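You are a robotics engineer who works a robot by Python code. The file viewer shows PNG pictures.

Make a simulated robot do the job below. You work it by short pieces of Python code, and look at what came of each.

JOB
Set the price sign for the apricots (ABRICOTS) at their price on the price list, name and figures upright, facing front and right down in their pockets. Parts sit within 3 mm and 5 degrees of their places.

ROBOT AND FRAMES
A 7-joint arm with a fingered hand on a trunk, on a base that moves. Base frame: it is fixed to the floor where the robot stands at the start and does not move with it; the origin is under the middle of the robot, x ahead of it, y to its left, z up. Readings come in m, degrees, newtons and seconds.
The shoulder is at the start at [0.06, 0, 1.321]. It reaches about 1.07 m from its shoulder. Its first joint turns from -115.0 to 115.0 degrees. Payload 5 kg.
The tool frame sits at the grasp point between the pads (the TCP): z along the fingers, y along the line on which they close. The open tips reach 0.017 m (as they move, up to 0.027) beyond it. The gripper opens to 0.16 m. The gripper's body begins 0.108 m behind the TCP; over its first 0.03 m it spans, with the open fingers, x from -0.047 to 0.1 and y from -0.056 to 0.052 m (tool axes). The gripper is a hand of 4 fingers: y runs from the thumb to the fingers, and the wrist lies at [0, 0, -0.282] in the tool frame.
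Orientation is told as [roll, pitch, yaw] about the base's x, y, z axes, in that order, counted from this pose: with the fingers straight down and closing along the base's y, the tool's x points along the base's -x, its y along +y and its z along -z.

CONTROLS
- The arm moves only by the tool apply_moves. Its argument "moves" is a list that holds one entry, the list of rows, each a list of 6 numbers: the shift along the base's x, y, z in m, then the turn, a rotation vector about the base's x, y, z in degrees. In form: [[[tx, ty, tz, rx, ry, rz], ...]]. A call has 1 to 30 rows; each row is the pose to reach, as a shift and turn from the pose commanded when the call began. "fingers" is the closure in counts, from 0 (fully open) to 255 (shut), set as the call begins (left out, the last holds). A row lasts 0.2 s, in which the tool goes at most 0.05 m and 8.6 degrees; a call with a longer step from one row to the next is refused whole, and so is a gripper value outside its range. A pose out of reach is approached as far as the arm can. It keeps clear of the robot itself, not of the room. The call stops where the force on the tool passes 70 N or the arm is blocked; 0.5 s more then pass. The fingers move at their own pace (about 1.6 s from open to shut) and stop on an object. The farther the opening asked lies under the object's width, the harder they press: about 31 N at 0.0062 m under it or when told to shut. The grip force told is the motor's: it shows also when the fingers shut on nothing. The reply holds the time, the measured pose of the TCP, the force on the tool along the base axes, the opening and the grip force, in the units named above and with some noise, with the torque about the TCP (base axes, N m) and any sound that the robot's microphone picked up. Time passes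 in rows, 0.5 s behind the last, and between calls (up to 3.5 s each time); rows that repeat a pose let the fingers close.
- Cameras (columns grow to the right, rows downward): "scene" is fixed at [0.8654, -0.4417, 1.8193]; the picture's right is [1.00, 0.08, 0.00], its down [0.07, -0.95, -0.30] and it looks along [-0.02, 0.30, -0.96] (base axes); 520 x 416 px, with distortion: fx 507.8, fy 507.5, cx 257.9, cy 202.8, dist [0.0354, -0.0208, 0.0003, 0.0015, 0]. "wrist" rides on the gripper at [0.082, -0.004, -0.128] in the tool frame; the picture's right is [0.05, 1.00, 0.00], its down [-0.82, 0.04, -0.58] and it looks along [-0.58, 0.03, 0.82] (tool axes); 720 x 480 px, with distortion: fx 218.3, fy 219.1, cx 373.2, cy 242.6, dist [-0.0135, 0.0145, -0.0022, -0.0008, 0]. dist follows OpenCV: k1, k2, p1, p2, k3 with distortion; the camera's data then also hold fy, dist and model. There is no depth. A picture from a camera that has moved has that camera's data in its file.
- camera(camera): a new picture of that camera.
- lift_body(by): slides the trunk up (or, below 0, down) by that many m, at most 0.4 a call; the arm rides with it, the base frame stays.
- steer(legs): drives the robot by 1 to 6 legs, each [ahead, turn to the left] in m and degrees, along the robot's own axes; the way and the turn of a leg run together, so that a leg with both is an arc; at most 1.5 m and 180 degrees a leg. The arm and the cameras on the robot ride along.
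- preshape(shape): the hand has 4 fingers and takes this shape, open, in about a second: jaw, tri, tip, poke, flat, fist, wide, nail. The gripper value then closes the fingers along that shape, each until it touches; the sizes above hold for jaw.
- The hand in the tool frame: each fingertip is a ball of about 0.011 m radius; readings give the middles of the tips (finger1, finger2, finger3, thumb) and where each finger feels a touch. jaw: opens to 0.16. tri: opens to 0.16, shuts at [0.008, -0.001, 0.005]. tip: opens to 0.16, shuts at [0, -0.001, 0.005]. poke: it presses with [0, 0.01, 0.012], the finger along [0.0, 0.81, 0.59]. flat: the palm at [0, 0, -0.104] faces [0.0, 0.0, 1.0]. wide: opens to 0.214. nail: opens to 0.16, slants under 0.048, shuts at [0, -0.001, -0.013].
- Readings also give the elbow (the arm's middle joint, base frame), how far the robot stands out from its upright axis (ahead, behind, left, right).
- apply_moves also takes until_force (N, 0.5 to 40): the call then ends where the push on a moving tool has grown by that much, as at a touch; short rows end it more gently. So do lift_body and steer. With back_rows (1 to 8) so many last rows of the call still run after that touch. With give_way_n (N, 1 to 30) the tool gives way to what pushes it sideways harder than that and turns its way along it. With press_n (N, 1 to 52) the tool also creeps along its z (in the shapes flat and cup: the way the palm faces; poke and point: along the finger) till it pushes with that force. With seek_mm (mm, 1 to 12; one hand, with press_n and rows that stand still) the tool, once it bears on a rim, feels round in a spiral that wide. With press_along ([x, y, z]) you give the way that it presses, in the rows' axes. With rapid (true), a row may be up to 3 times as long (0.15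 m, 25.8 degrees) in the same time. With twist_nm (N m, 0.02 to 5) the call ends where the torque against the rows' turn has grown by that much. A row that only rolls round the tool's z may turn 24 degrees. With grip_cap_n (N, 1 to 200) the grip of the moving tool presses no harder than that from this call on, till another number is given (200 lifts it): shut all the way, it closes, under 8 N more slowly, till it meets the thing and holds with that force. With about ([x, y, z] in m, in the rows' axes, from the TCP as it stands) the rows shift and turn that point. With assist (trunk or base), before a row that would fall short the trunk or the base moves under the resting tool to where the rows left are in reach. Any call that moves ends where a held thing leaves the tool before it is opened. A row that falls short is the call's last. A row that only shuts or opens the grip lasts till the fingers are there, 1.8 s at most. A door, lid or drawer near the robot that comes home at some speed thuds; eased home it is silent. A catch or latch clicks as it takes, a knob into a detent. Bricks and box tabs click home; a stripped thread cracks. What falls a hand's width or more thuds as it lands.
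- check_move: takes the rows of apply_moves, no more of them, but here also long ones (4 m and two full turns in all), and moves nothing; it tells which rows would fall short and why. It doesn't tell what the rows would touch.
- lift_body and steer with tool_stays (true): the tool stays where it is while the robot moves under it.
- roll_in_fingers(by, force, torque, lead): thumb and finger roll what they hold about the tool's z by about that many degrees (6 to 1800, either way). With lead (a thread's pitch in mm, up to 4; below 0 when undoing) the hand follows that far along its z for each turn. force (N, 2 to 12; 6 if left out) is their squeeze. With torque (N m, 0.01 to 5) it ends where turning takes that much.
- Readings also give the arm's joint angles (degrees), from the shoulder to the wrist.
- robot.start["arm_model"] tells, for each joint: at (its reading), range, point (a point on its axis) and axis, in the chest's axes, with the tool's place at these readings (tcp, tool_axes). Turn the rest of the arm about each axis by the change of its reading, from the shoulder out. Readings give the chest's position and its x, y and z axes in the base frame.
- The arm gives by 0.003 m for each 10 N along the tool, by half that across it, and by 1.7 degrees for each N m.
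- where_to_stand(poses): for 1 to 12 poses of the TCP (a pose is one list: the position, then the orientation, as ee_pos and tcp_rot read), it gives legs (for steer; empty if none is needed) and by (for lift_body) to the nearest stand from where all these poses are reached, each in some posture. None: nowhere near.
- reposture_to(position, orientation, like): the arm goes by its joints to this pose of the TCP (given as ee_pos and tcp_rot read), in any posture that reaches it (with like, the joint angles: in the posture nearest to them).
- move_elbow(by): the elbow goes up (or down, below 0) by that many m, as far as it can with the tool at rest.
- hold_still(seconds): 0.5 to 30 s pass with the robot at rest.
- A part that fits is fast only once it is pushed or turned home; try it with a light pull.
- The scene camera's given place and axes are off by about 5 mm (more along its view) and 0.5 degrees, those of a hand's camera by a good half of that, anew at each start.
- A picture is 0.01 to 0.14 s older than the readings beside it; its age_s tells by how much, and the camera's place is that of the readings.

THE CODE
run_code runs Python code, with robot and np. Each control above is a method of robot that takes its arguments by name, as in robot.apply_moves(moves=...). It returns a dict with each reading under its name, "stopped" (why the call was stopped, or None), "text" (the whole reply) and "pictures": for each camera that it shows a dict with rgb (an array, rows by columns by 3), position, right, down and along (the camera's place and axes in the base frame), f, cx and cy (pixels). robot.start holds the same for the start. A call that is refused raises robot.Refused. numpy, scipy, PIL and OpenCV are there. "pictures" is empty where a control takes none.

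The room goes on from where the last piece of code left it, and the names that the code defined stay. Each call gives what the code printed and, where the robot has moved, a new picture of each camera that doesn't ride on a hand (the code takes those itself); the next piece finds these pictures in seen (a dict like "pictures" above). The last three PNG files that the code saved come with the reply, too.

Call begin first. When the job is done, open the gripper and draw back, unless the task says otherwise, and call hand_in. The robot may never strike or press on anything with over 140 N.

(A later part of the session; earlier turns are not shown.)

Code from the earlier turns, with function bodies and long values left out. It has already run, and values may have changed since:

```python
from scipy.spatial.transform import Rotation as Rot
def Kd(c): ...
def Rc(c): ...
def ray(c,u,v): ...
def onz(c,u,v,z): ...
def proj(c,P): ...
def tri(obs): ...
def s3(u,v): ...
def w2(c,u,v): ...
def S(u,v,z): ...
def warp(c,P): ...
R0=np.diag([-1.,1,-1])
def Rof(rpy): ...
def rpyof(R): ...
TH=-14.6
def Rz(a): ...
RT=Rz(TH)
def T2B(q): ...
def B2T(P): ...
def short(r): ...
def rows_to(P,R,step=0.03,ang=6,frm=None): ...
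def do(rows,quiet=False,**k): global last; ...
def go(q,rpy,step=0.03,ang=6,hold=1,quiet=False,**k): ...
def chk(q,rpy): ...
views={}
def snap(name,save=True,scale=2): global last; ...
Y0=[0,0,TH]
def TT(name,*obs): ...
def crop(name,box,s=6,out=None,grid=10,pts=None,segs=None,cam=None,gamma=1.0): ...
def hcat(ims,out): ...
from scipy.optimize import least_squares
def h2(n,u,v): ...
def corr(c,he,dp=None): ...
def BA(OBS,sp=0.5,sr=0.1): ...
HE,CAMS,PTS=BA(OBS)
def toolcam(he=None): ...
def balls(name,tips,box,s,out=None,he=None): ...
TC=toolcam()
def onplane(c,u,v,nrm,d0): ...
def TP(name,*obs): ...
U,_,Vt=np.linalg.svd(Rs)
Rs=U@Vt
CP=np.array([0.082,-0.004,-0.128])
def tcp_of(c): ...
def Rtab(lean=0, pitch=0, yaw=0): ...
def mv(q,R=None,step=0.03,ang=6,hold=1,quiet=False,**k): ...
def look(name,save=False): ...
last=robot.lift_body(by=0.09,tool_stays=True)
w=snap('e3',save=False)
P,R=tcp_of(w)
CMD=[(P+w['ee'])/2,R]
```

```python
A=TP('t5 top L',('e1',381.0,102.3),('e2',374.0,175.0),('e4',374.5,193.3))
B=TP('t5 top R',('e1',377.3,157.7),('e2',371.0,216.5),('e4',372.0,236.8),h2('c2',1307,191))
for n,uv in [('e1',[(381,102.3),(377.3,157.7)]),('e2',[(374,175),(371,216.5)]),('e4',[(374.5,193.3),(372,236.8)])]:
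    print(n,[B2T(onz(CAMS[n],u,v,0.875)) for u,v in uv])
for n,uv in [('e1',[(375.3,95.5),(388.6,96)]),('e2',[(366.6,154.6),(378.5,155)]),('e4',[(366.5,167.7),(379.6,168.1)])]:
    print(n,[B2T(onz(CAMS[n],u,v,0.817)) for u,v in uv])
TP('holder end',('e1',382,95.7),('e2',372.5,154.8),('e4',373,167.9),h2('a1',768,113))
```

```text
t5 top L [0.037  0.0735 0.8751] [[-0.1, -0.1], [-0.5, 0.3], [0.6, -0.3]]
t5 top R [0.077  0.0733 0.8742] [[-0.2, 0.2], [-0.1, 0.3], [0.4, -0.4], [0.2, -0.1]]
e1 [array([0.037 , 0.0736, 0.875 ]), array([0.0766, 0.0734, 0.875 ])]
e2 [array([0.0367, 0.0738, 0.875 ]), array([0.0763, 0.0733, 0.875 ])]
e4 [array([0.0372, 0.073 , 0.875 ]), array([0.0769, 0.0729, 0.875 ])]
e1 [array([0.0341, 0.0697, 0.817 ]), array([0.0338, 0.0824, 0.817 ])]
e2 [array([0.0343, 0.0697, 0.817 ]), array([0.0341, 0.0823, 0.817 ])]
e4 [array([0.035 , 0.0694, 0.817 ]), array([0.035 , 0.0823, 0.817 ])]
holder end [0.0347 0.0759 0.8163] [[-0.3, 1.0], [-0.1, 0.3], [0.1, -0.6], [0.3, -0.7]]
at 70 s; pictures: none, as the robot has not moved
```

```python
PIN=np.array([0,-0.001,0.005])
def tcp_for(q,R): return np.array(q)-(R@PIN)@RT
def pin_now(name):
    P,R=tcp_of(views[name]); return B2T(P+R@PIN)
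Rg=Rtab(5)
mv(tcp_for([0.0565,0.0738,0.885],Rg),Rg,fingers=222,step=0.01,hold=3)
mv(tcp_for([0.0565,0.0738,0.868],Rg),Rg,step=0.005,until_force=4)
look('e5'); print(pin_now('e5'),last['fingertips'],last['joint angles'])
crop('e5',(310,160,440,290),8,'k1.png',gamma=.8)
```

```text
t 71.6 T [0.0571 0.0749 0.8898] rot [4.8, 0.3, -14.8] F [0.7, 0.3, 0.1] M [0.01, -0.02, 0.01] w 0.0188 g 0.0 stop None
t 72.9 T [0.057  0.0748 0.8739] rot [4.8, 0.3, -14.8] F [0.3, 0.0, -0.1] M [0.0, -0.01, -0.02] w 0.0197 g 0.0 stop None
e5 cmd [0.0565 0.0744 0.8731] cam-cmd mm [1.9 0.3 0.3] ee-cmd [0.5 0.4 0.8] rot [-0.21  0.43 -0.29] F [0.38, -0.21, -0.26] w 0.0197 g 0.0
[0.0583 0.0741 0.8683] [[0.0299, 0.1253, -0.0152], [0.0, 0.0216, 0.0061], [-0.0298, 0.1227, -0.0114], [0.0, -0.023, 0.0043]] [10.8, 46.0, 2.5, 141.6, -21.4, -8.4, -71.9]
at 73 s; pictures: scene, k1.png
```

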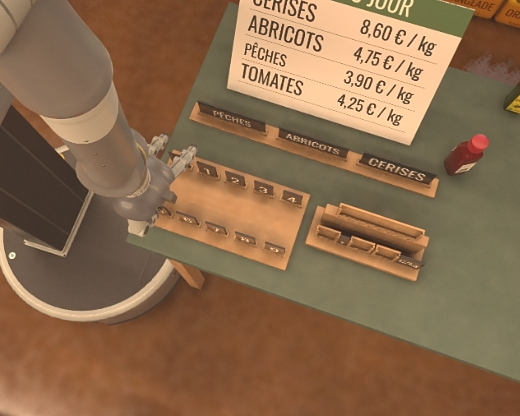

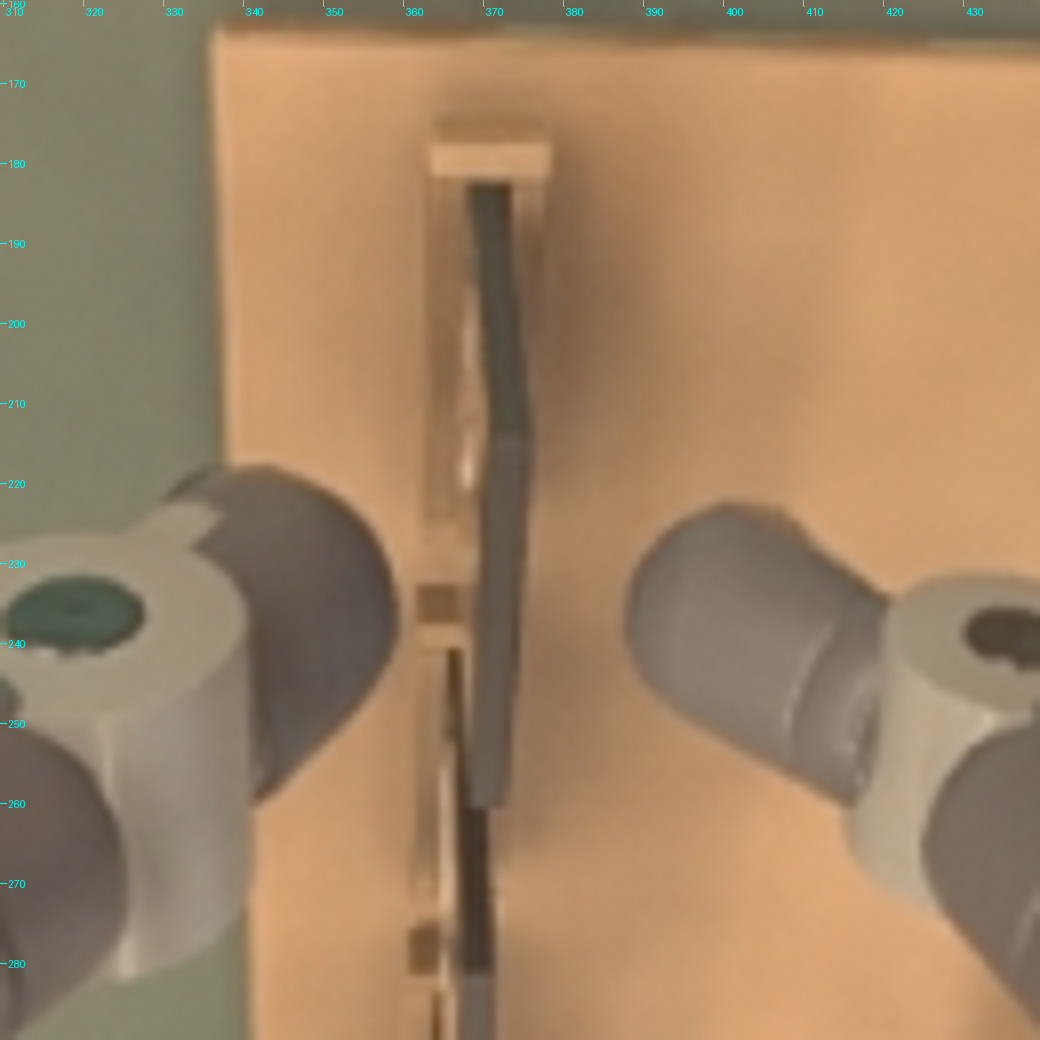

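```python
print([B2T(onz(CAMS['e5'],u,v,0.875)) for u,v in [(373.4,214.3),(370.3,260.2)]])
do([[0]*6]*8,fingers=255,grip_cap_n=7); print(last['text'])
look('e6'); print(last['fingertips'])
crop('e6',(310,160,440,290),8,'k1.png',gamma=.8)
```

```text
[array([0.0375, 0.0732, 0.875 ]), array([0.0758, 0.0727, 0.875 ])]
t 76.4 T [0.057  0.0748 0.8739] rot [4.8, 0.3, -14.8] F [-1.3, 0.4, 0.5] M [-0.01, 0.01, 0.01] w 0.0 g 6.8 stop None
clock: 76.4
ee_pos: [0.6504, -0.1689, 0.8739]
tcp_rot: [4.8, 0.3, -14.8]
force: [-1.3, 0.4, 0.5]
mean force: [-0.2, -0.12, -0.09]
ft_torque: [-0.01, 0.01, 0.01]
width: 0.0
gripper_force: 6.8
shape: tip
fingertips: [[0.0301, 0.0975, 0.0042], [0.0001, 0.0099, 0.0057], [-0.03, 0.0944, 0.0045], [-0.0001, -0.012, 0.0037]]
touch: [-, [-0.0003, 0.0014, 0.0063], -, [-0.0006, -0.0017, 0.0053]]
joint angles: [10.8, 46.0, 2.5, 141.6, -21.4, -8.4, -71.9]
elbow: [0.6531, -0.2051, 1.5515]
joints allow a turn about the tool's z of: [350.0, -210.0]
trunk travel left (down, up): [-0.92, 0.07]
robot x, y, heading: [0.3154, -0.0749, -13.0]
stands out: [0.441, 0.302, 0.345, 0.345]
chest position: [0.3126, -0.0715, 1.31]
chest axes: [[0.9738, -0.2273, -0.0001], [0.2273, 0.9738, 0.0], [0.0001, 0.0, 1.0]]
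e6 cmd [0.0565 0.0744 0.8731] cam-cmd mm [1.9 0.4 0.3] ee-cmd [0.5 0.4 0.8] rot [-0.2   0.43 -0.29] F [-0.64, -0.16, -0.1] w 0.0 g 6.9
[[0.0301, 0.0975, 0.0042], [0.0001, 0.0099, 0.0057], [-0.03, 0.0944, 0.0045], [-0.0001, -0.012, 0.0037]]
at 77 s; pictures: scene, k1.png
```

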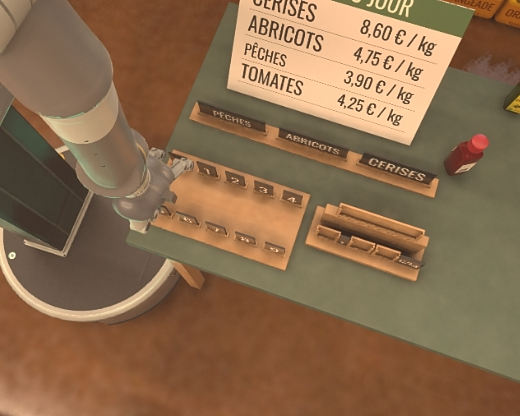

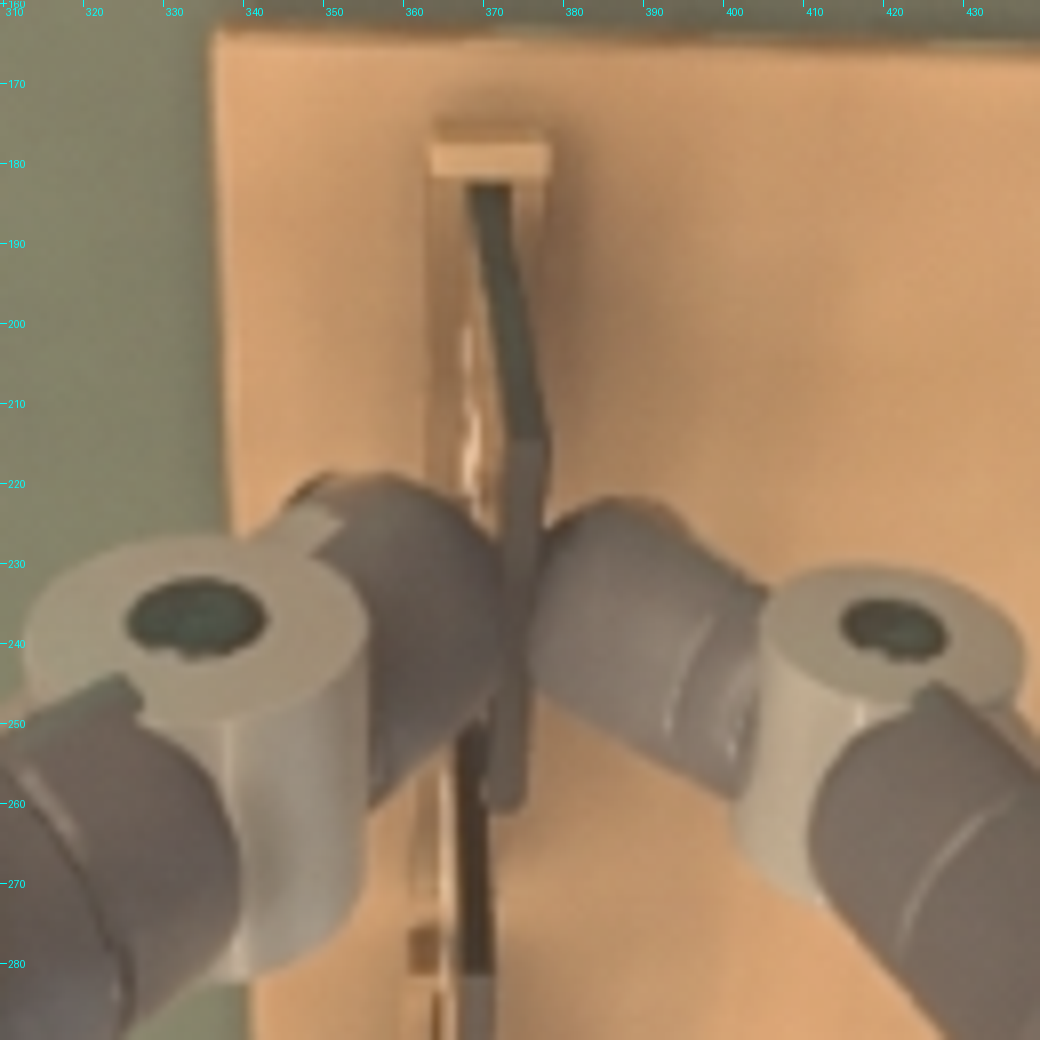

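```python
q=B2T(CMD[0]); 
mv(q+[0,0,0.02],step=0.004); mv(q+[0,0,0.08],step=0.015)
look('e7',True); print(last['text'])
crop('e7',(310,160,440,290),8,'k1.png',gamma=.8)
```

```text
t 78.4 T [0.0542 0.0739 0.8932] rot [4.8, 0.3, -14.8] F [0.0, -0.1, -0.1] M [0.01, 0.0, -0.03] w 0.0 g 7.0 stop None
t 79.7 T [0.0564 0.074  0.9534] rot [4.7, 0.3, -14.8] F [0.0, 0.6, -1.3] M [0.02, -0.01, 0.02] w 0.0 g 6.9 stop None
e7 cmd [0.0565 0.0744 0.9531] cam-cmd mm [ 1.8 -0.1 -0.8] ee-cmd [-0.2 -0.5  0.4] rot [-0.23  0.28 -0.19] F [-0.12, -0.19, -0.17] w 0.0 g 6.6
clock: 80.2
ee_pos: [0.6495, -0.1696, 0.9535]
tcp_rot: [4.8, 0.3, -14.8]
force: [0.5, -0.8, -0.4]
mean force: [-0.12, -0.19, -0.17]
ft_torque: [0.0, -0.01, 0.0]
width: 0.0
gripper_force: 6.6
shape: tip
fingertips: [[0.0297, 0.0973, 0.0039], [0.0001, 0.0099, 0.0057], [-0.03, 0.0944, 0.0045], [-0.0001, -0.012, 0.0037]]
touch: [-, [0.0001, 0.0022, 0.0057], -, [0.0, -0.0019, 0.0058]]
joint angles: [21.1, 31.3, 12.9, 146.1, -26.3, 5.4, -74.7]
elbow: [0.5689, -0.2082, 1.6207]
trunk travel left (down, up): [-0.92, 0.07]
robot x, y, heading: [0.3154, -0.0749, -13.0]
stands out: [0.405, 0.302, 0.345, 0.345]
chest position: [0.3126, -0.0715, 1.31]
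chest axes: [[0.9738, -0.2273, -0.0001], [0.2273, 0.9738, 0.0], [0.0001, 0.0, 1.0]]
at 80 s; pictures: scene, e7.png, k1.png
```

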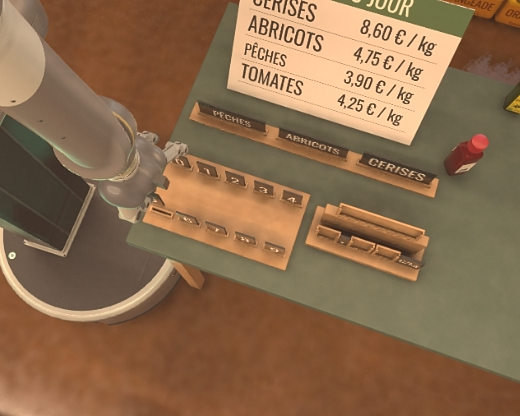

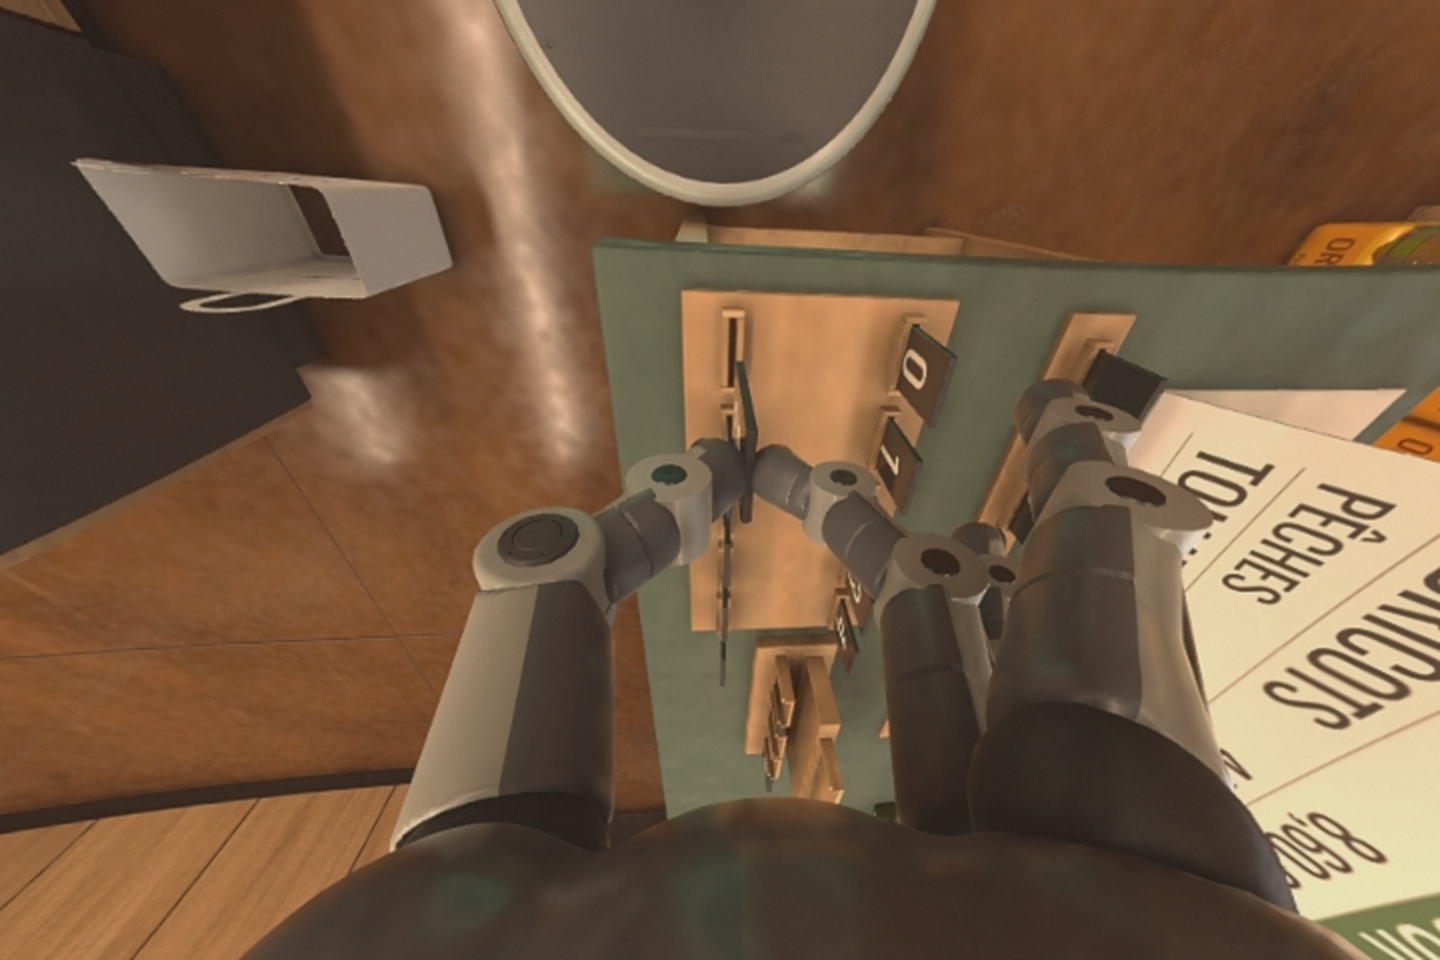

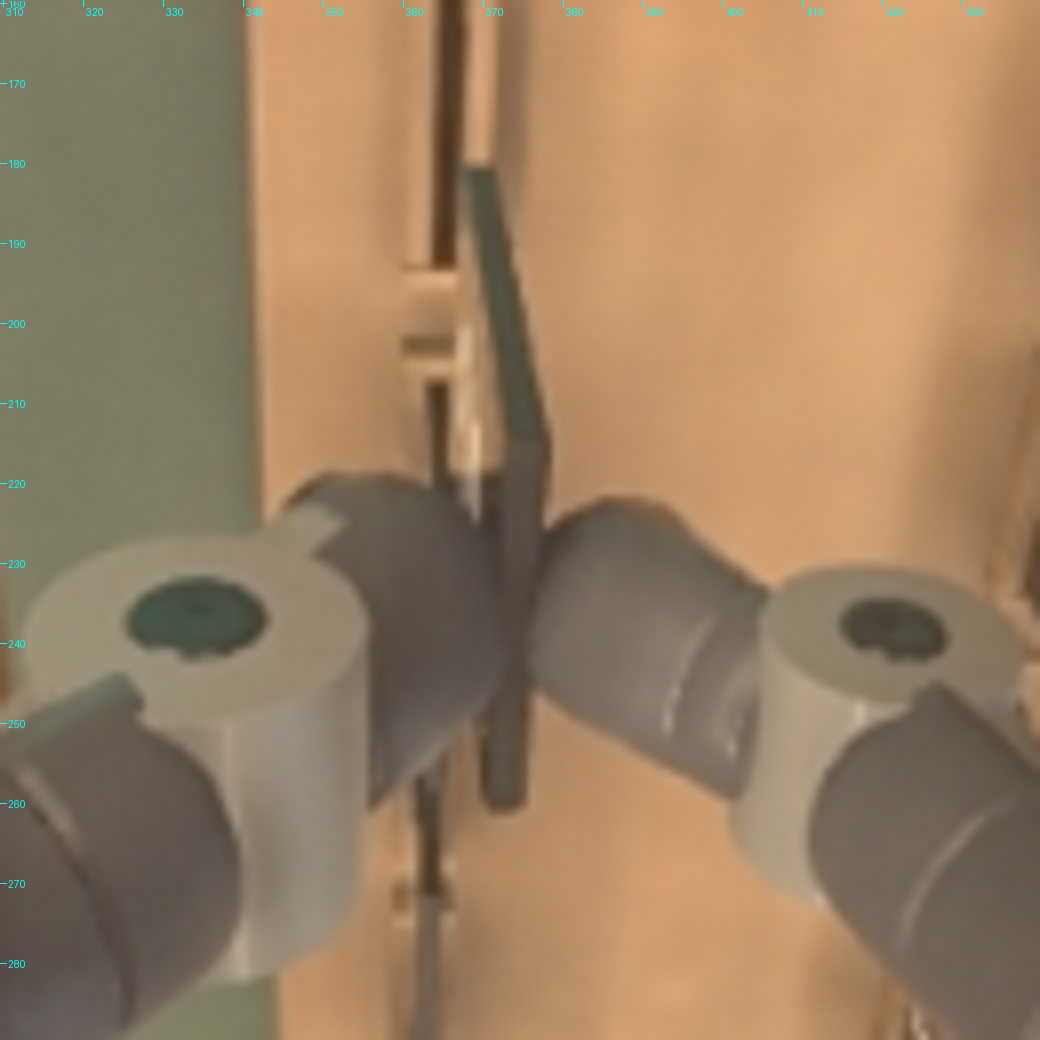

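```python
TC=toolcam()
def tool_of(c):   # tool pose that goes with a corrected camera
    Rt=Rc(c)@Rc(TC).T; return np.array(c['position'])-Rt@TC['position'],Rt
def fit_held(px,prior_top,prior_R,W=0.040,H=0.068):
    # px: nb, nt, ft (, fb); part frame: x along e, z up, origin top middle; prior in the tool frame
    loc={'nb':[-W/2,0,-H],'nt':[-W/2,0,0],'ft':[W/2,0,0],'fb':[W/2,0,-H]}
    def pose(x): return prior_top+prior_R@x[:3]/1000, prior_R@Rot.from_rotvec(x[3:],degrees=True).as_matrix()
    def f(x):
        p,R=pose(x)
        return np.r_[np.concatenate([(proj(TC,p+R@loc[k])[0]-uv)/0.3 for k,uv in px.items()]),x/np.array([1,3,1,5,1.5,5])]
    s=least_squares(f,np.zeros(6)); print('fit',np.round(s.x,2),'res',np.round(s.fun[:2*len(px)]*0.3,2))
    return pose(s.x)+(W,H)
Pt,Rt=tool_of(CAMS['e6'])
prior=(Rt.T@(T2B([0.057,0.0745,0.875])-Pt),Rt.T@RT)
HELD=fit_held({'nb':(369.6,180.3),'nt':(375.8,214.5),'ft':(372.7,260.8)},*prior)
print(HELD)
def held_world(P,R):
    p,Rh,W,H=HELD; Rw=R@Rh
    return {k:B2T(P+R@p+Rw@np.array(v)) for k,v in {'nb':[-W/2,0,-H],'fb':[W/2,0,-H],'nt':[-W/2,0,0],'ft':[W/2,0,0]}.items()}, Rot.from_matrix(RT.T@Rw).as_rotvec(degrees=True)
print(held_world(*tool_of(CAMS['e7'])))
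mv([0.20,0.10,0.98],step=0.03); mv([0.507,0.134,0.975],step=0.03); look('f1',True); print(last['joint angles'])
print(held_world(*tool_of(CAMS['f1'])))
```

```text
fit [ 1.55  0.53 -1.93  0.79 -0.51 -0.32] res [ 0.   -0.25  0.   -0.37  0.    0.62]
(array([-0.0001,  0.0002,  0.0003]), array([[-0.9999, -0.0005,  0.0163],
       [ 0.0006,  0.9976,  0.0696],
       [-0.0163,  0.0696, -0.9974]]), 0.04, 0.068)
({'nb': array([0.0392, 0.0755, 0.8838]), 'fb': array([0.0792, 0.0753, 0.8842]), 'nt': array([0.0384, 0.0746, 0.9517]), 'ft': array([0.0784, 0.0744, 0.9522])}, array([ 0.7617, -0.6578, -0.2144]))
t 81.8 T [0.2008 0.1017 0.9808] rot [4.7, 0.1, -14.8] F [0.1, -0.4, 0.0] M [-0.02, -0.04, -0.01] w 0.0 g 7.2 stop None
t 84.3 T [0.5091 0.1339 0.9761] rot [5.0, 0.3, -14.7] F [-0.4, 0.0, -0.9] M [0.0, 0.02, 0.0] w 0.0 g 6.8 stop None
f1 cmd [0.507 0.134 0.975] cam-cmd mm [ 2.6 -0.2  0.7] ee-cmd [ 2.  -0.3  1.5] rot [-0.18 -0.01 -0.23] F [0.05, 0.07, -0.27] w 0.0 g 6.4
[7.5, 70.9, 19.7, 48.5, -36.0, 73.5, -102.4]
({'nb': array([0.4908, 0.1351, 0.9071]), 'fb': array([0.5308, 0.1349, 0.9077]), 'nt': array([0.4897, 0.1341, 0.9751]), 'ft': array([0.5297, 0.134 , 0.9757])}, array([ 0.8138, -0.9445, -0.2554]))
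at 85 s; pictures: scene, f1.png
```

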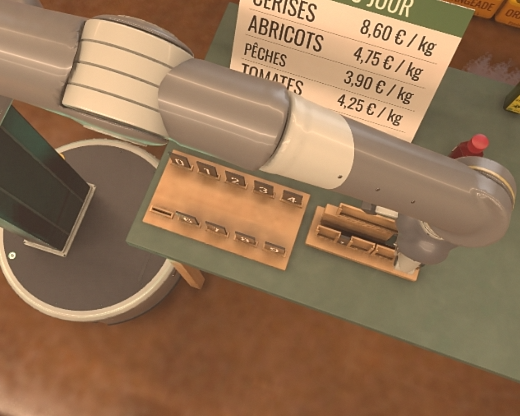

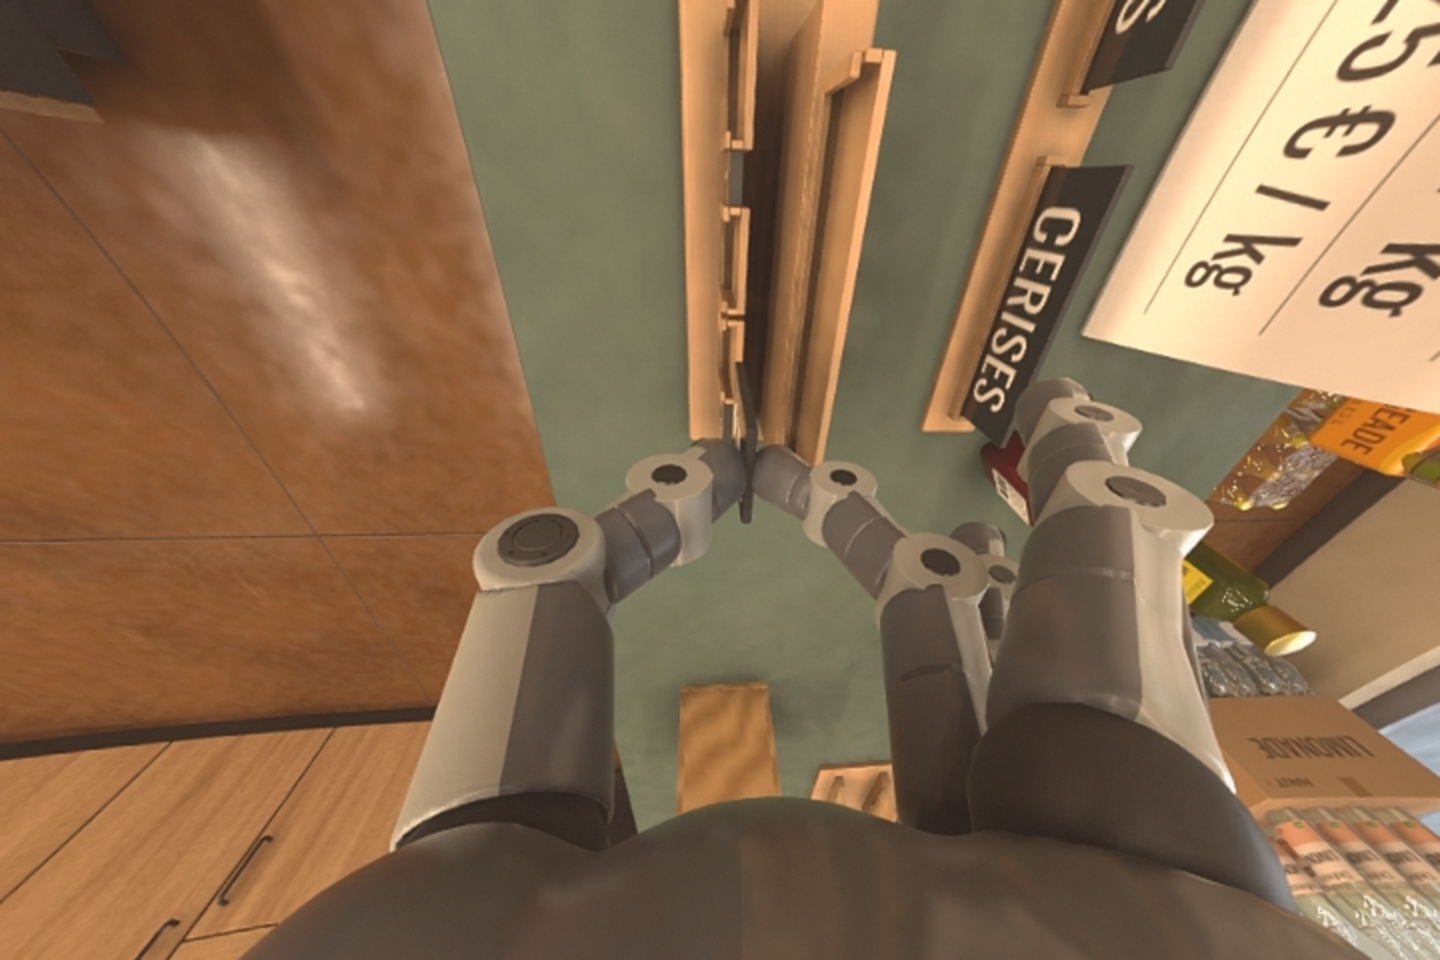

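```python
def fit_held(px,prior_top,prior_R,W=0.040,H=0.068,sig=(0.5,3,0.5,5,1.5,5)):
    loc={'nb':[-W/2,0,-H],'nt':[-W/2,0,0],'ft':[W/2,0,0],'fb':[W/2,0,-H]}
    def pose(x): return prior_top+prior_R@x[:3]/1000, prior_R@Rot.from_rotvec(x[3:],degrees=True).as_matrix()
    def f(x):
        p,R=pose(x)
        return np.r_[np.concatenate([(proj(TC,p+R@loc[k])[0]-uv)/0.4 for k,uv in px.items()]),x/np.array(sig)]
    s=least_squares(f,np.zeros(6)); print('fit',np.round(s.x,2),'res',np.round(s.fun[:2*len(px)]*0.4,2))
    return pose(s.x)+(W,H)
HELD=fit_held({'nb':(369.6,180.3),'nt':(375.8,214.5),'ft':(372.7,261.2)},*prior)
def pose_for_bottom(qb,tilt=0,yaw=0):
    p,Rh,W,H=HELD
    Rw=RT@Rz(yaw)@Rot.from_euler('x',tilt,degrees=True).as_matrix(); R=Rw@Rh.T
    P=T2B(qb)-R@p-Rw@np.array([0,0,-H]); return B2T(P),R
BIAS=np.array([0.002,0,0.0005])
q,R=pose_for_bottom([0.5067,0.1345,0.874],3); print(q,rpyof(R))
mv(q-BIAS,R,step=0.008,until_force=3); look('f2'); print(held_world(*tool_of(CAMS['f2'])))
LM=[PTS[k] for k in ['P1R','P2L','P2R','P3L','P3R','NbL','NbR']]
hcat([crop('f2',(345,75,405,225),8,gamma=.8),crop('f2',(345,75,405,225),8,pts=np.array(LM),cam=CAMS['f2'],gamma=.8)],'k1.png')
crop('f2',(300,150,480,330),6,'k2.png',gamma=.8)
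```

```text
fit [ 0.57  0.33 -0.2   0.85 -0.79 -0.3 ] res [ 0.01 -0.36  0.01 -0.55  0.    0.77]
[0.5075 0.131  0.9405] [  6.9363   1.2077 -14.5236]
t 86.9 T [0.5053 0.1308 0.9418] rot [7.0, 1.5, -14.8] F [0.6, 0.6, 0.6] M [0.0, -0.04, -0.04] w 0.0 g 6.8 stop None
f2 cmd [0.5055 0.131  0.94  ] cam-cmd mm [0.8 0.3 1.2] ee-cmd [-0.2  0.1  1.4] rot [ 0.18  0.33 -0.2 ] F [0.29, 0.06, 0.12] w 0.0 g 6.7
({'nb': array([0.4852, 0.1351, 0.8748]), 'fb': array([0.5252, 0.135 , 0.8746]), 'nt': array([0.4856, 0.1313, 0.9427]), 'ft': array([0.5256, 0.1312, 0.9424])}, array([ 3.1679,  0.324 , -0.1909]))
at 87 s; pictures: scene, k1.png, k2.png
```

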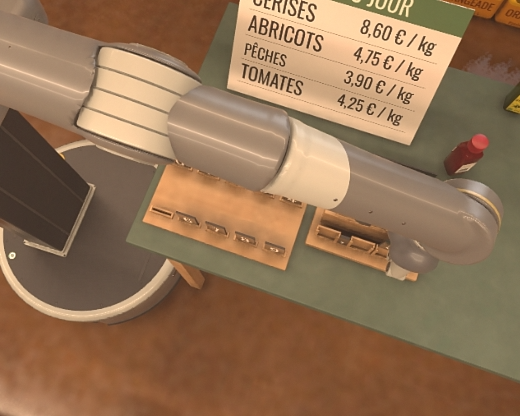

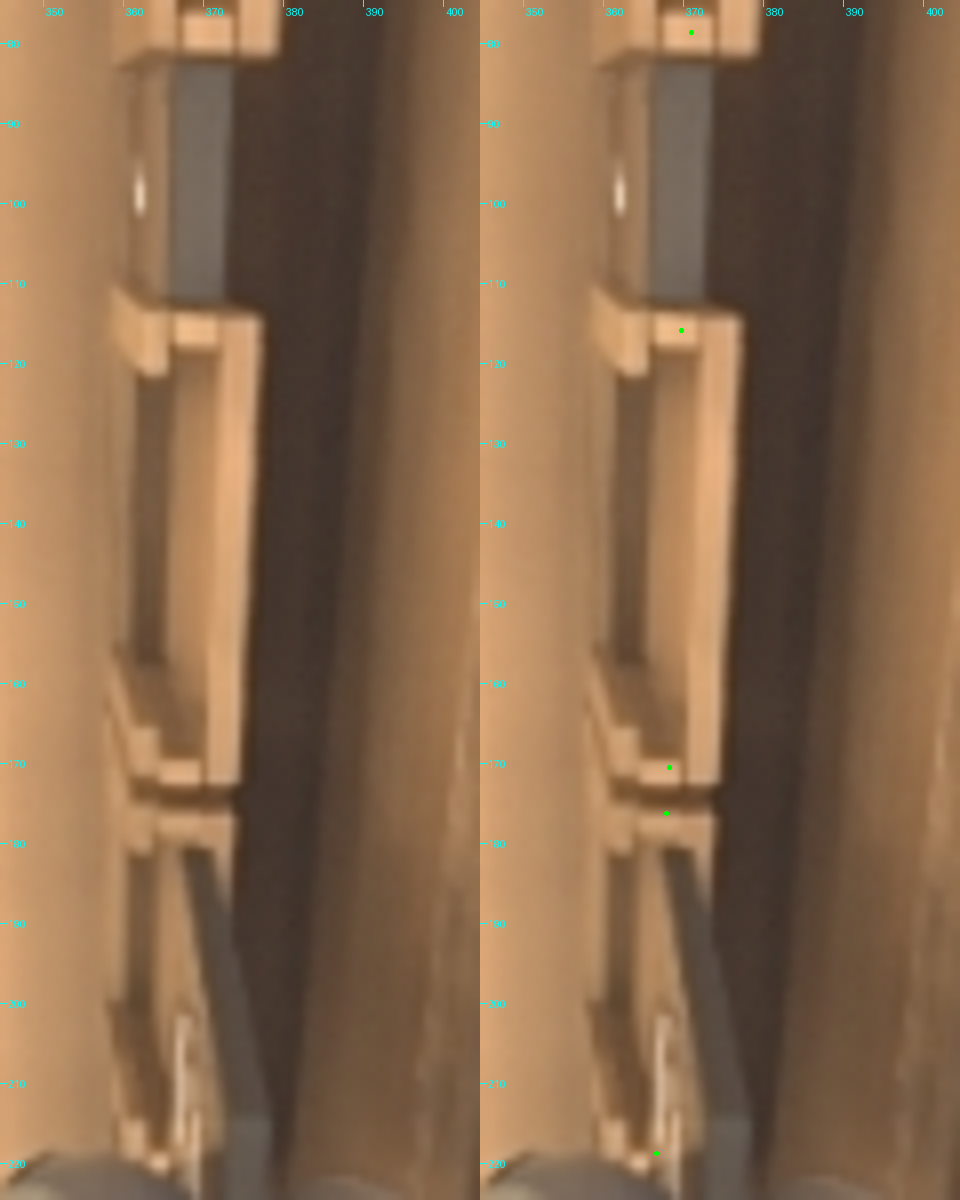

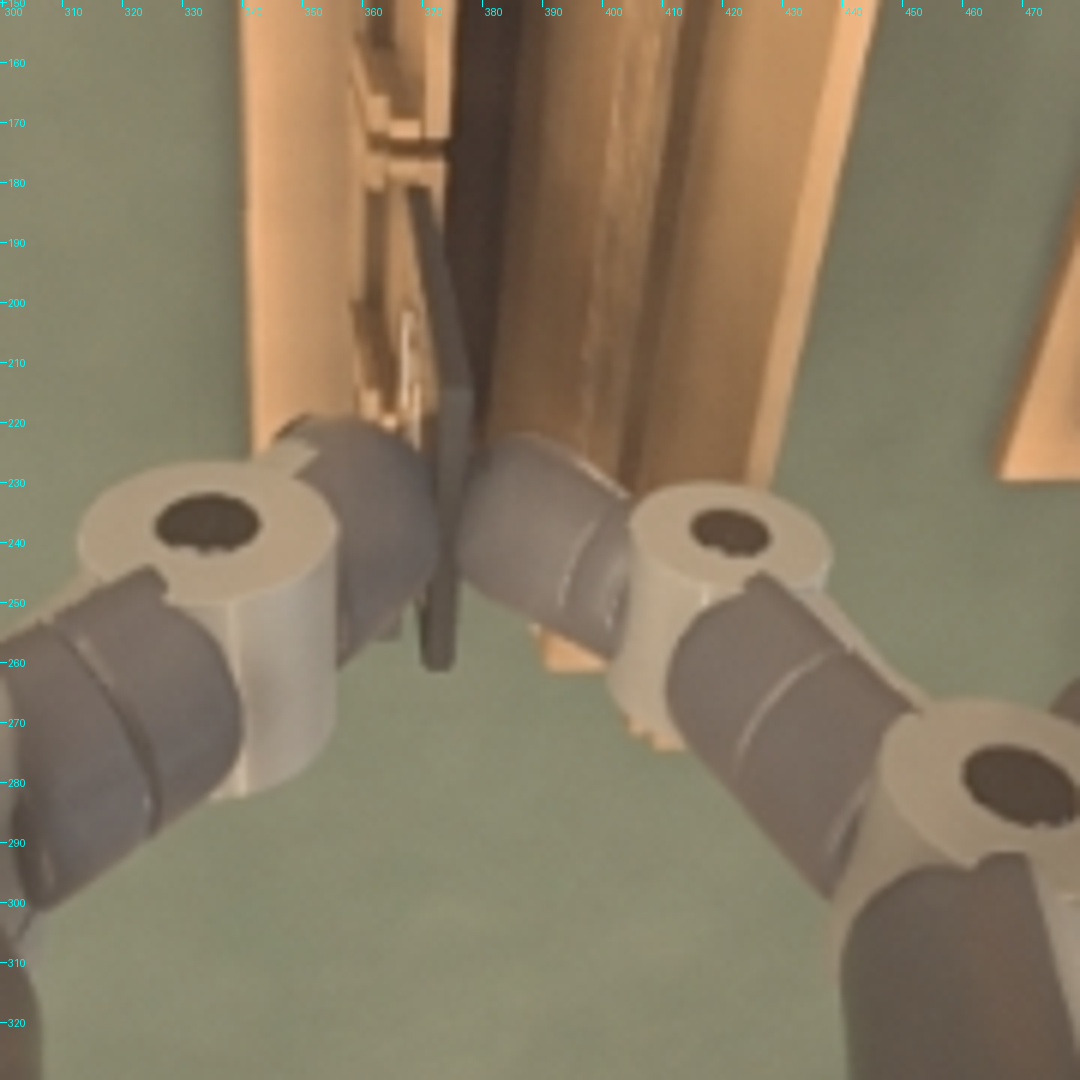

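```python
def locate(name,picks,sp=1.0,sr=0.3):
    X=T2B(np.array([PTS[k] for k in picks])); uv=np.array(list(picks.values()))
    def f(x): return np.r_[((proj(corr(views[name],HE,x),X)-uv)/0.4).ravel(),x/np.array([sp]*3+[sr]*3)]
    s=least_squares(f,np.zeros(6)); print('loc',np.round(s.x[:3]@RT,2),np.round(s.x[3:]@RT,2),'res',np.round(s.fun[:-6]*.4,1))
    CAMS[name]=corr(views[name],HE,s.x); return tool_of(CAMS[name])
PR=locate('f2',{'P1R':(370.5,78.7),'P2L':(369.0,115.8),'P2R':(367.0,171.1),'P3L':(366.7,177.7),'P3R':(364.5,219.8),'nameFR':(466.0,229.3)})
print(held_world(*PR))
```

```text
loc [-0.07  1.   -1.69] [-0.02 -0.    0.18] res [-0.5 -0.1 -0.2  0.4  0.2  0.1  0.2 -0.8  1.  -0.2 -0.6  0.4]
({'nb': array([0.485 , 0.1362, 0.8731]), 'fb': array([0.525 , 0.1362, 0.8729]), 'nt': array([0.4854, 0.1325, 0.941 ]), 'ft': array([0.5254, 0.1325, 0.9408])}, array([ 3.1437,  0.3244, -0.0108]))
at 87 s; pictures: none, as the robot has not moved
```

```python
def rel(d,**k): return mv(B2T(CMD[0])+np.array(d),**k)
rel([0.0017,-0.0017,-0.003],step=0.002,until_force=2); look('f3'); print(held_world(*tool_of(CAMS['f3'])))
hcat([crop('f3',(345,105,395,225),10,gamma=.8),crop('f3',(345,105,395,225),10,pts=np.array(LM),cam=CAMS['f3'],gamma=.8)],'k1.png')
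```

```text
t 88.2 T [0.5071 0.1297 0.9384] rot [7.1, 1.5, -14.8] F [-0.1, 0.1, 0.3] M [0.01, -0.01, 0.0] w 0.0 g 7.6 stop None
f3 cmd [0.5072 0.1293 0.937 ] cam-cmd mm [0.8 0.9 0.6] ee-cmd [-0.1  0.5  1.4] rot [ 0.11  0.28 -0.06] F [0.18, -0.21, -0.13] w 0.0 g 6.8
({'nb': array([0.4868, 0.1338, 0.8712]), 'fb': array([0.5268, 0.1338, 0.871 ]), 'nt': array([0.4872, 0.1302, 0.9391]), 'ft': array([0.5272, 0.1301, 0.9389])}, array([ 3.1029,  0.2774, -0.0559]))
at 89 s; pictures: scene, k1.png
```

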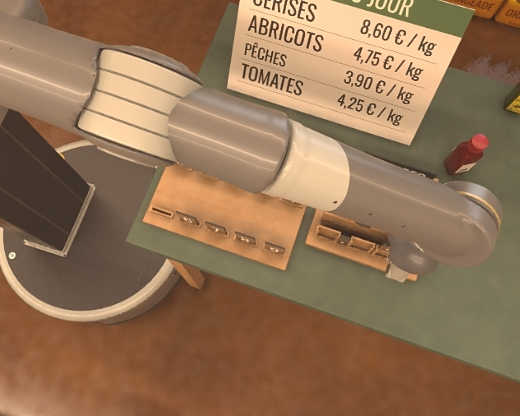

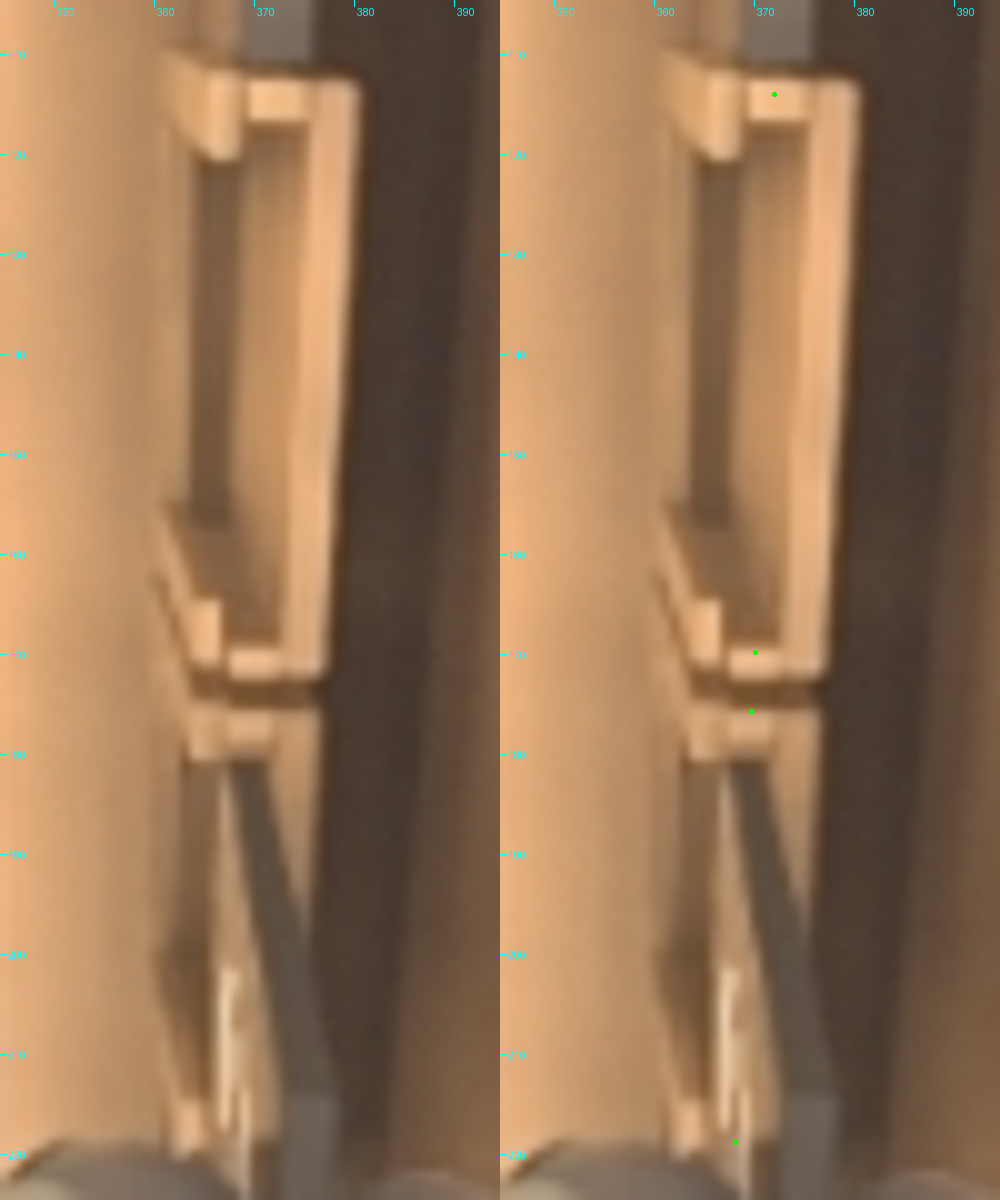

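```python
rel([0.0002,0,-0.010],step=0.001,until_force=2); look('f4'); print(held_world(*tool_of(CAMS['f4']))); print(last.get('touch'))
hcat([crop('f3',(345,155,395,275),9,gamma=.8),crop('f4',(345,155,395,275),9,gamma=.8)],'k1.png')
```

```text
t 91.7 T [0.5064 0.1294 0.929 ] rot [7.0, 1.5, -14.8] F [-0.1, -0.5, 0.3] M [-0.02, -0.01, 0.01] w 0.0 g 6.7 stop stopped in row 12: the force on the tool changed by as much as was asked; the commanded pose now lies on the row's line, as far along as the tool got
f4 cmd [0.5064 0.1294 0.929 ] cam-cmd mm [ 2.3  0.4 -0.7] ee-cmd [0.1 0.  0.1] rot [ 0.03 -0.03  0.12] F [-0.02, -0.18, 1.32] w 0.0 g 7.4
({'nb': array([0.4876, 0.1335, 0.8619]), 'fb': array([0.5276, 0.1334, 0.8617]), 'nt': array([0.4879, 0.1299, 0.9298]), 'ft': array([0.5279, 0.1298, 0.9296])}, array([ 3.084 ,  0.2597, -0.1515]))
[None, [-0.0003, 0.0017, 0.006], None, [-0.0001, -0.002, 0.0051]]
at 92 s; pictures: scene, k1.png
```

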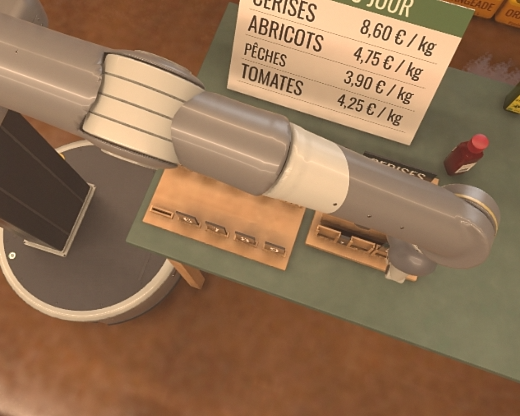

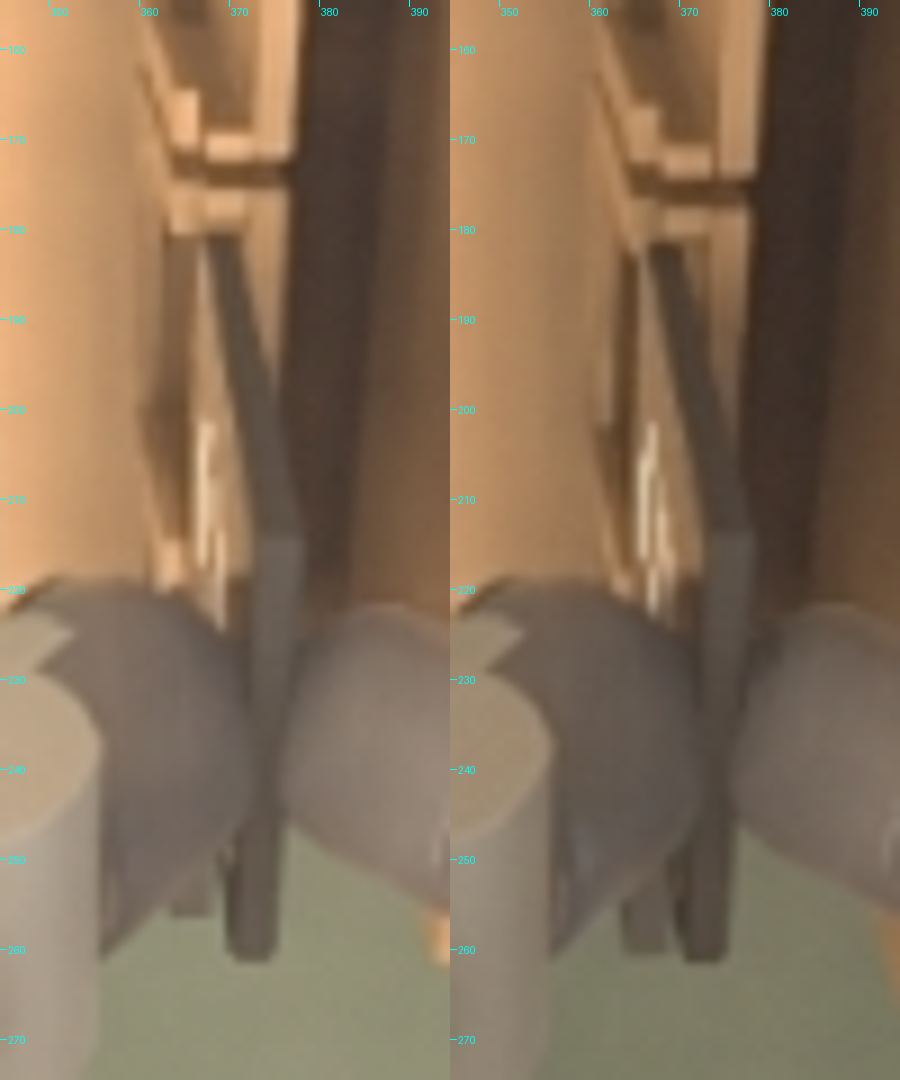

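```python
rel([0,0,0.003],step=0.002); look('f5'); print(held_world(*tool_of(CAMS['f5']))); print(last.get('touch'))
hcat([crop('f4',(352,160,388,230),14,gamma=.8),crop('f5',(352,160,388,230),14,gamma=.8)],'k1.png')
```

```text
t 92.9 T [0.5078 0.1301 0.9327] rot [7.1, 1.5, -14.8] F [0.5, 0.5, -0.1] M [-0.03, 0.04, 0.0] w 0.0 g 7.0 stop None
f5 cmd [0.5064 0.1294 0.932 ] cam-cmd mm [ 1.9 -0.6 -0.8] ee-cmd [1.5 0.7 0.4] rot [0.03 0.03 0.11] F [0.16, 0.11, -0.55] w 0.0 g 7.1
({'nb': array([0.4871, 0.1325, 0.8648]), 'fb': array([0.5271, 0.1324, 0.8646]), 'nt': array([0.4875, 0.1289, 0.9328]), 'ft': array([0.5275, 0.1288, 0.9325])}, array([ 3.078 ,  0.321 , -0.1607]))
[None, [-0.0004, 0.0022, 0.0061], None, [-0.0004, -0.0023, 0.0053]]
at 93 s; pictures: scene, k1.png
```

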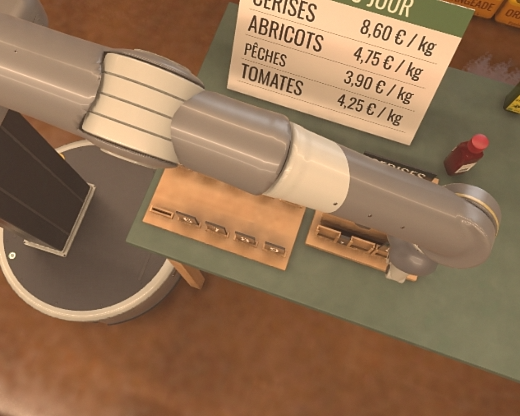

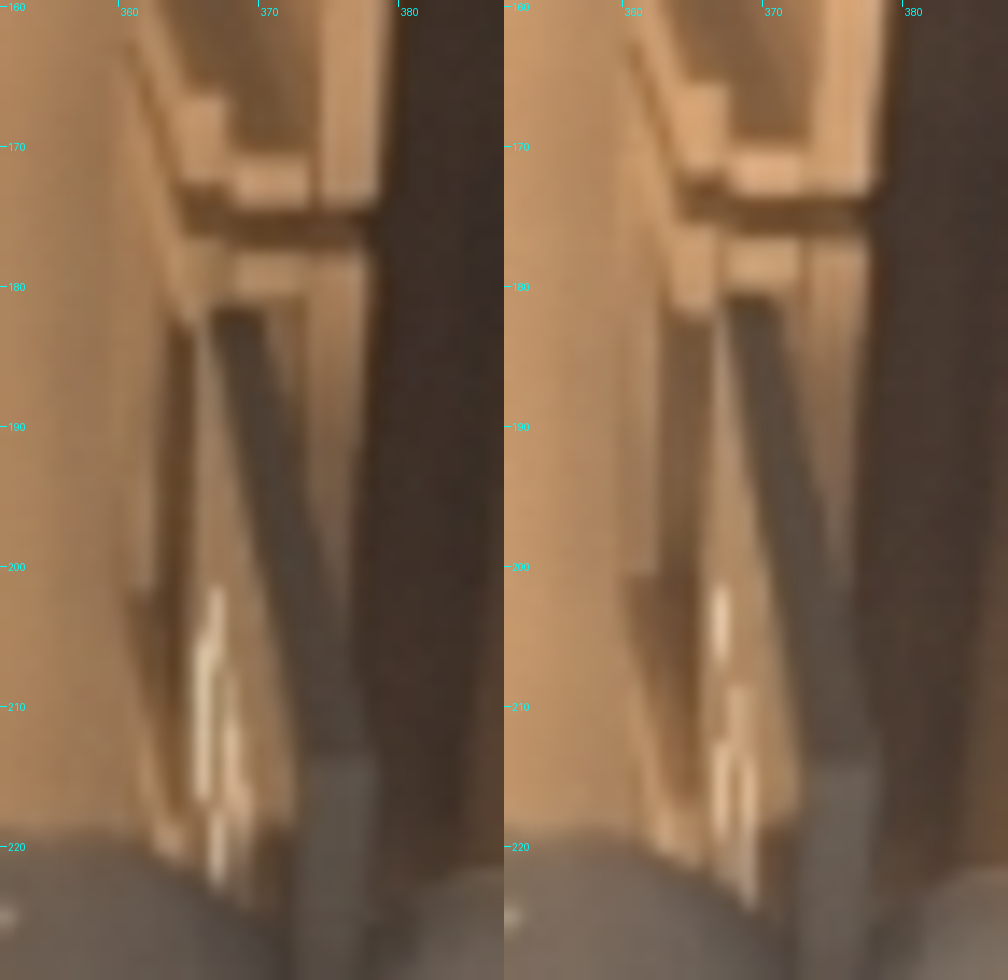

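```python
rel([0,0.0016,0],step=0.001); look('f6'); print(held_world(*tool_of(CAMS['f6'])))
rel([0,0,-0.006],step=0.001,until_force=2); look('f7'); print(held_world(*tool_of(CAMS['f7']))); print(last.get('touch'))
hcat([crop('f6',(352,160,388,230),14,gamma=.8),crop('f7',(352,160,388,230),14,gamma=.8)],'k1.png')
```

```text
t 94.2 T [0.5069 0.1309 0.9331] rot [7.1, 1.5, -14.8] F [-0.7, -0.8, -0.1] M [0.03, 0.01, 0.02] w 0.0 g 7.1 stop None
f6 cmd [0.5064 0.131  0.932 ] cam-cmd mm [ 3.8  0.  -0.6] ee-cmd [0.4 0.1 1.1] rot [0.02 0.04 0.11] F [-0.25, 0.08, -0.1] w 0.0 g 7.1
({'nb': array([0.489 , 0.1347, 0.865 ]), 'fb': array([0.529 , 0.1346, 0.8648]), 'nt': array([0.4894, 0.1311, 0.9329]), 'ft': array([0.5294, 0.131 , 0.9327])}, array([ 3.0717,  0.3291, -0.166 ]))
t 96.5 T [0.5075 0.1315 0.9257] rot [7.1, 1.5, -14.8] F [0.0, 0.7, 1.3] M [0.02, -0.03, 0.01] w 0.0 g 6.5 stop None
f7 cmd [0.5064 0.131  0.926 ] cam-cmd mm [ 2.6 -0.3  0.3] ee-cmd [ 1.1  0.4 -0.4] rot [0.06 0.08 0.11] F [0.06, 0.37, -0.08] w 0.0 g 7.2
({'nb': array([0.4877, 0.1345, 0.8599]), 'fb': array([0.5277, 0.1344, 0.8597]), 'nt': array([0.4882, 0.1308, 0.9278]), 'ft': array([0.5282, 0.1307, 0.9276])}, array([ 3.1151,  0.363 , -0.1655]))
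[None, [0.0002, 0.0014, 0.0059], None, [0.0001, -0.0022, 0.0057]]
at 97 s; pictures: scene, k1.png
```

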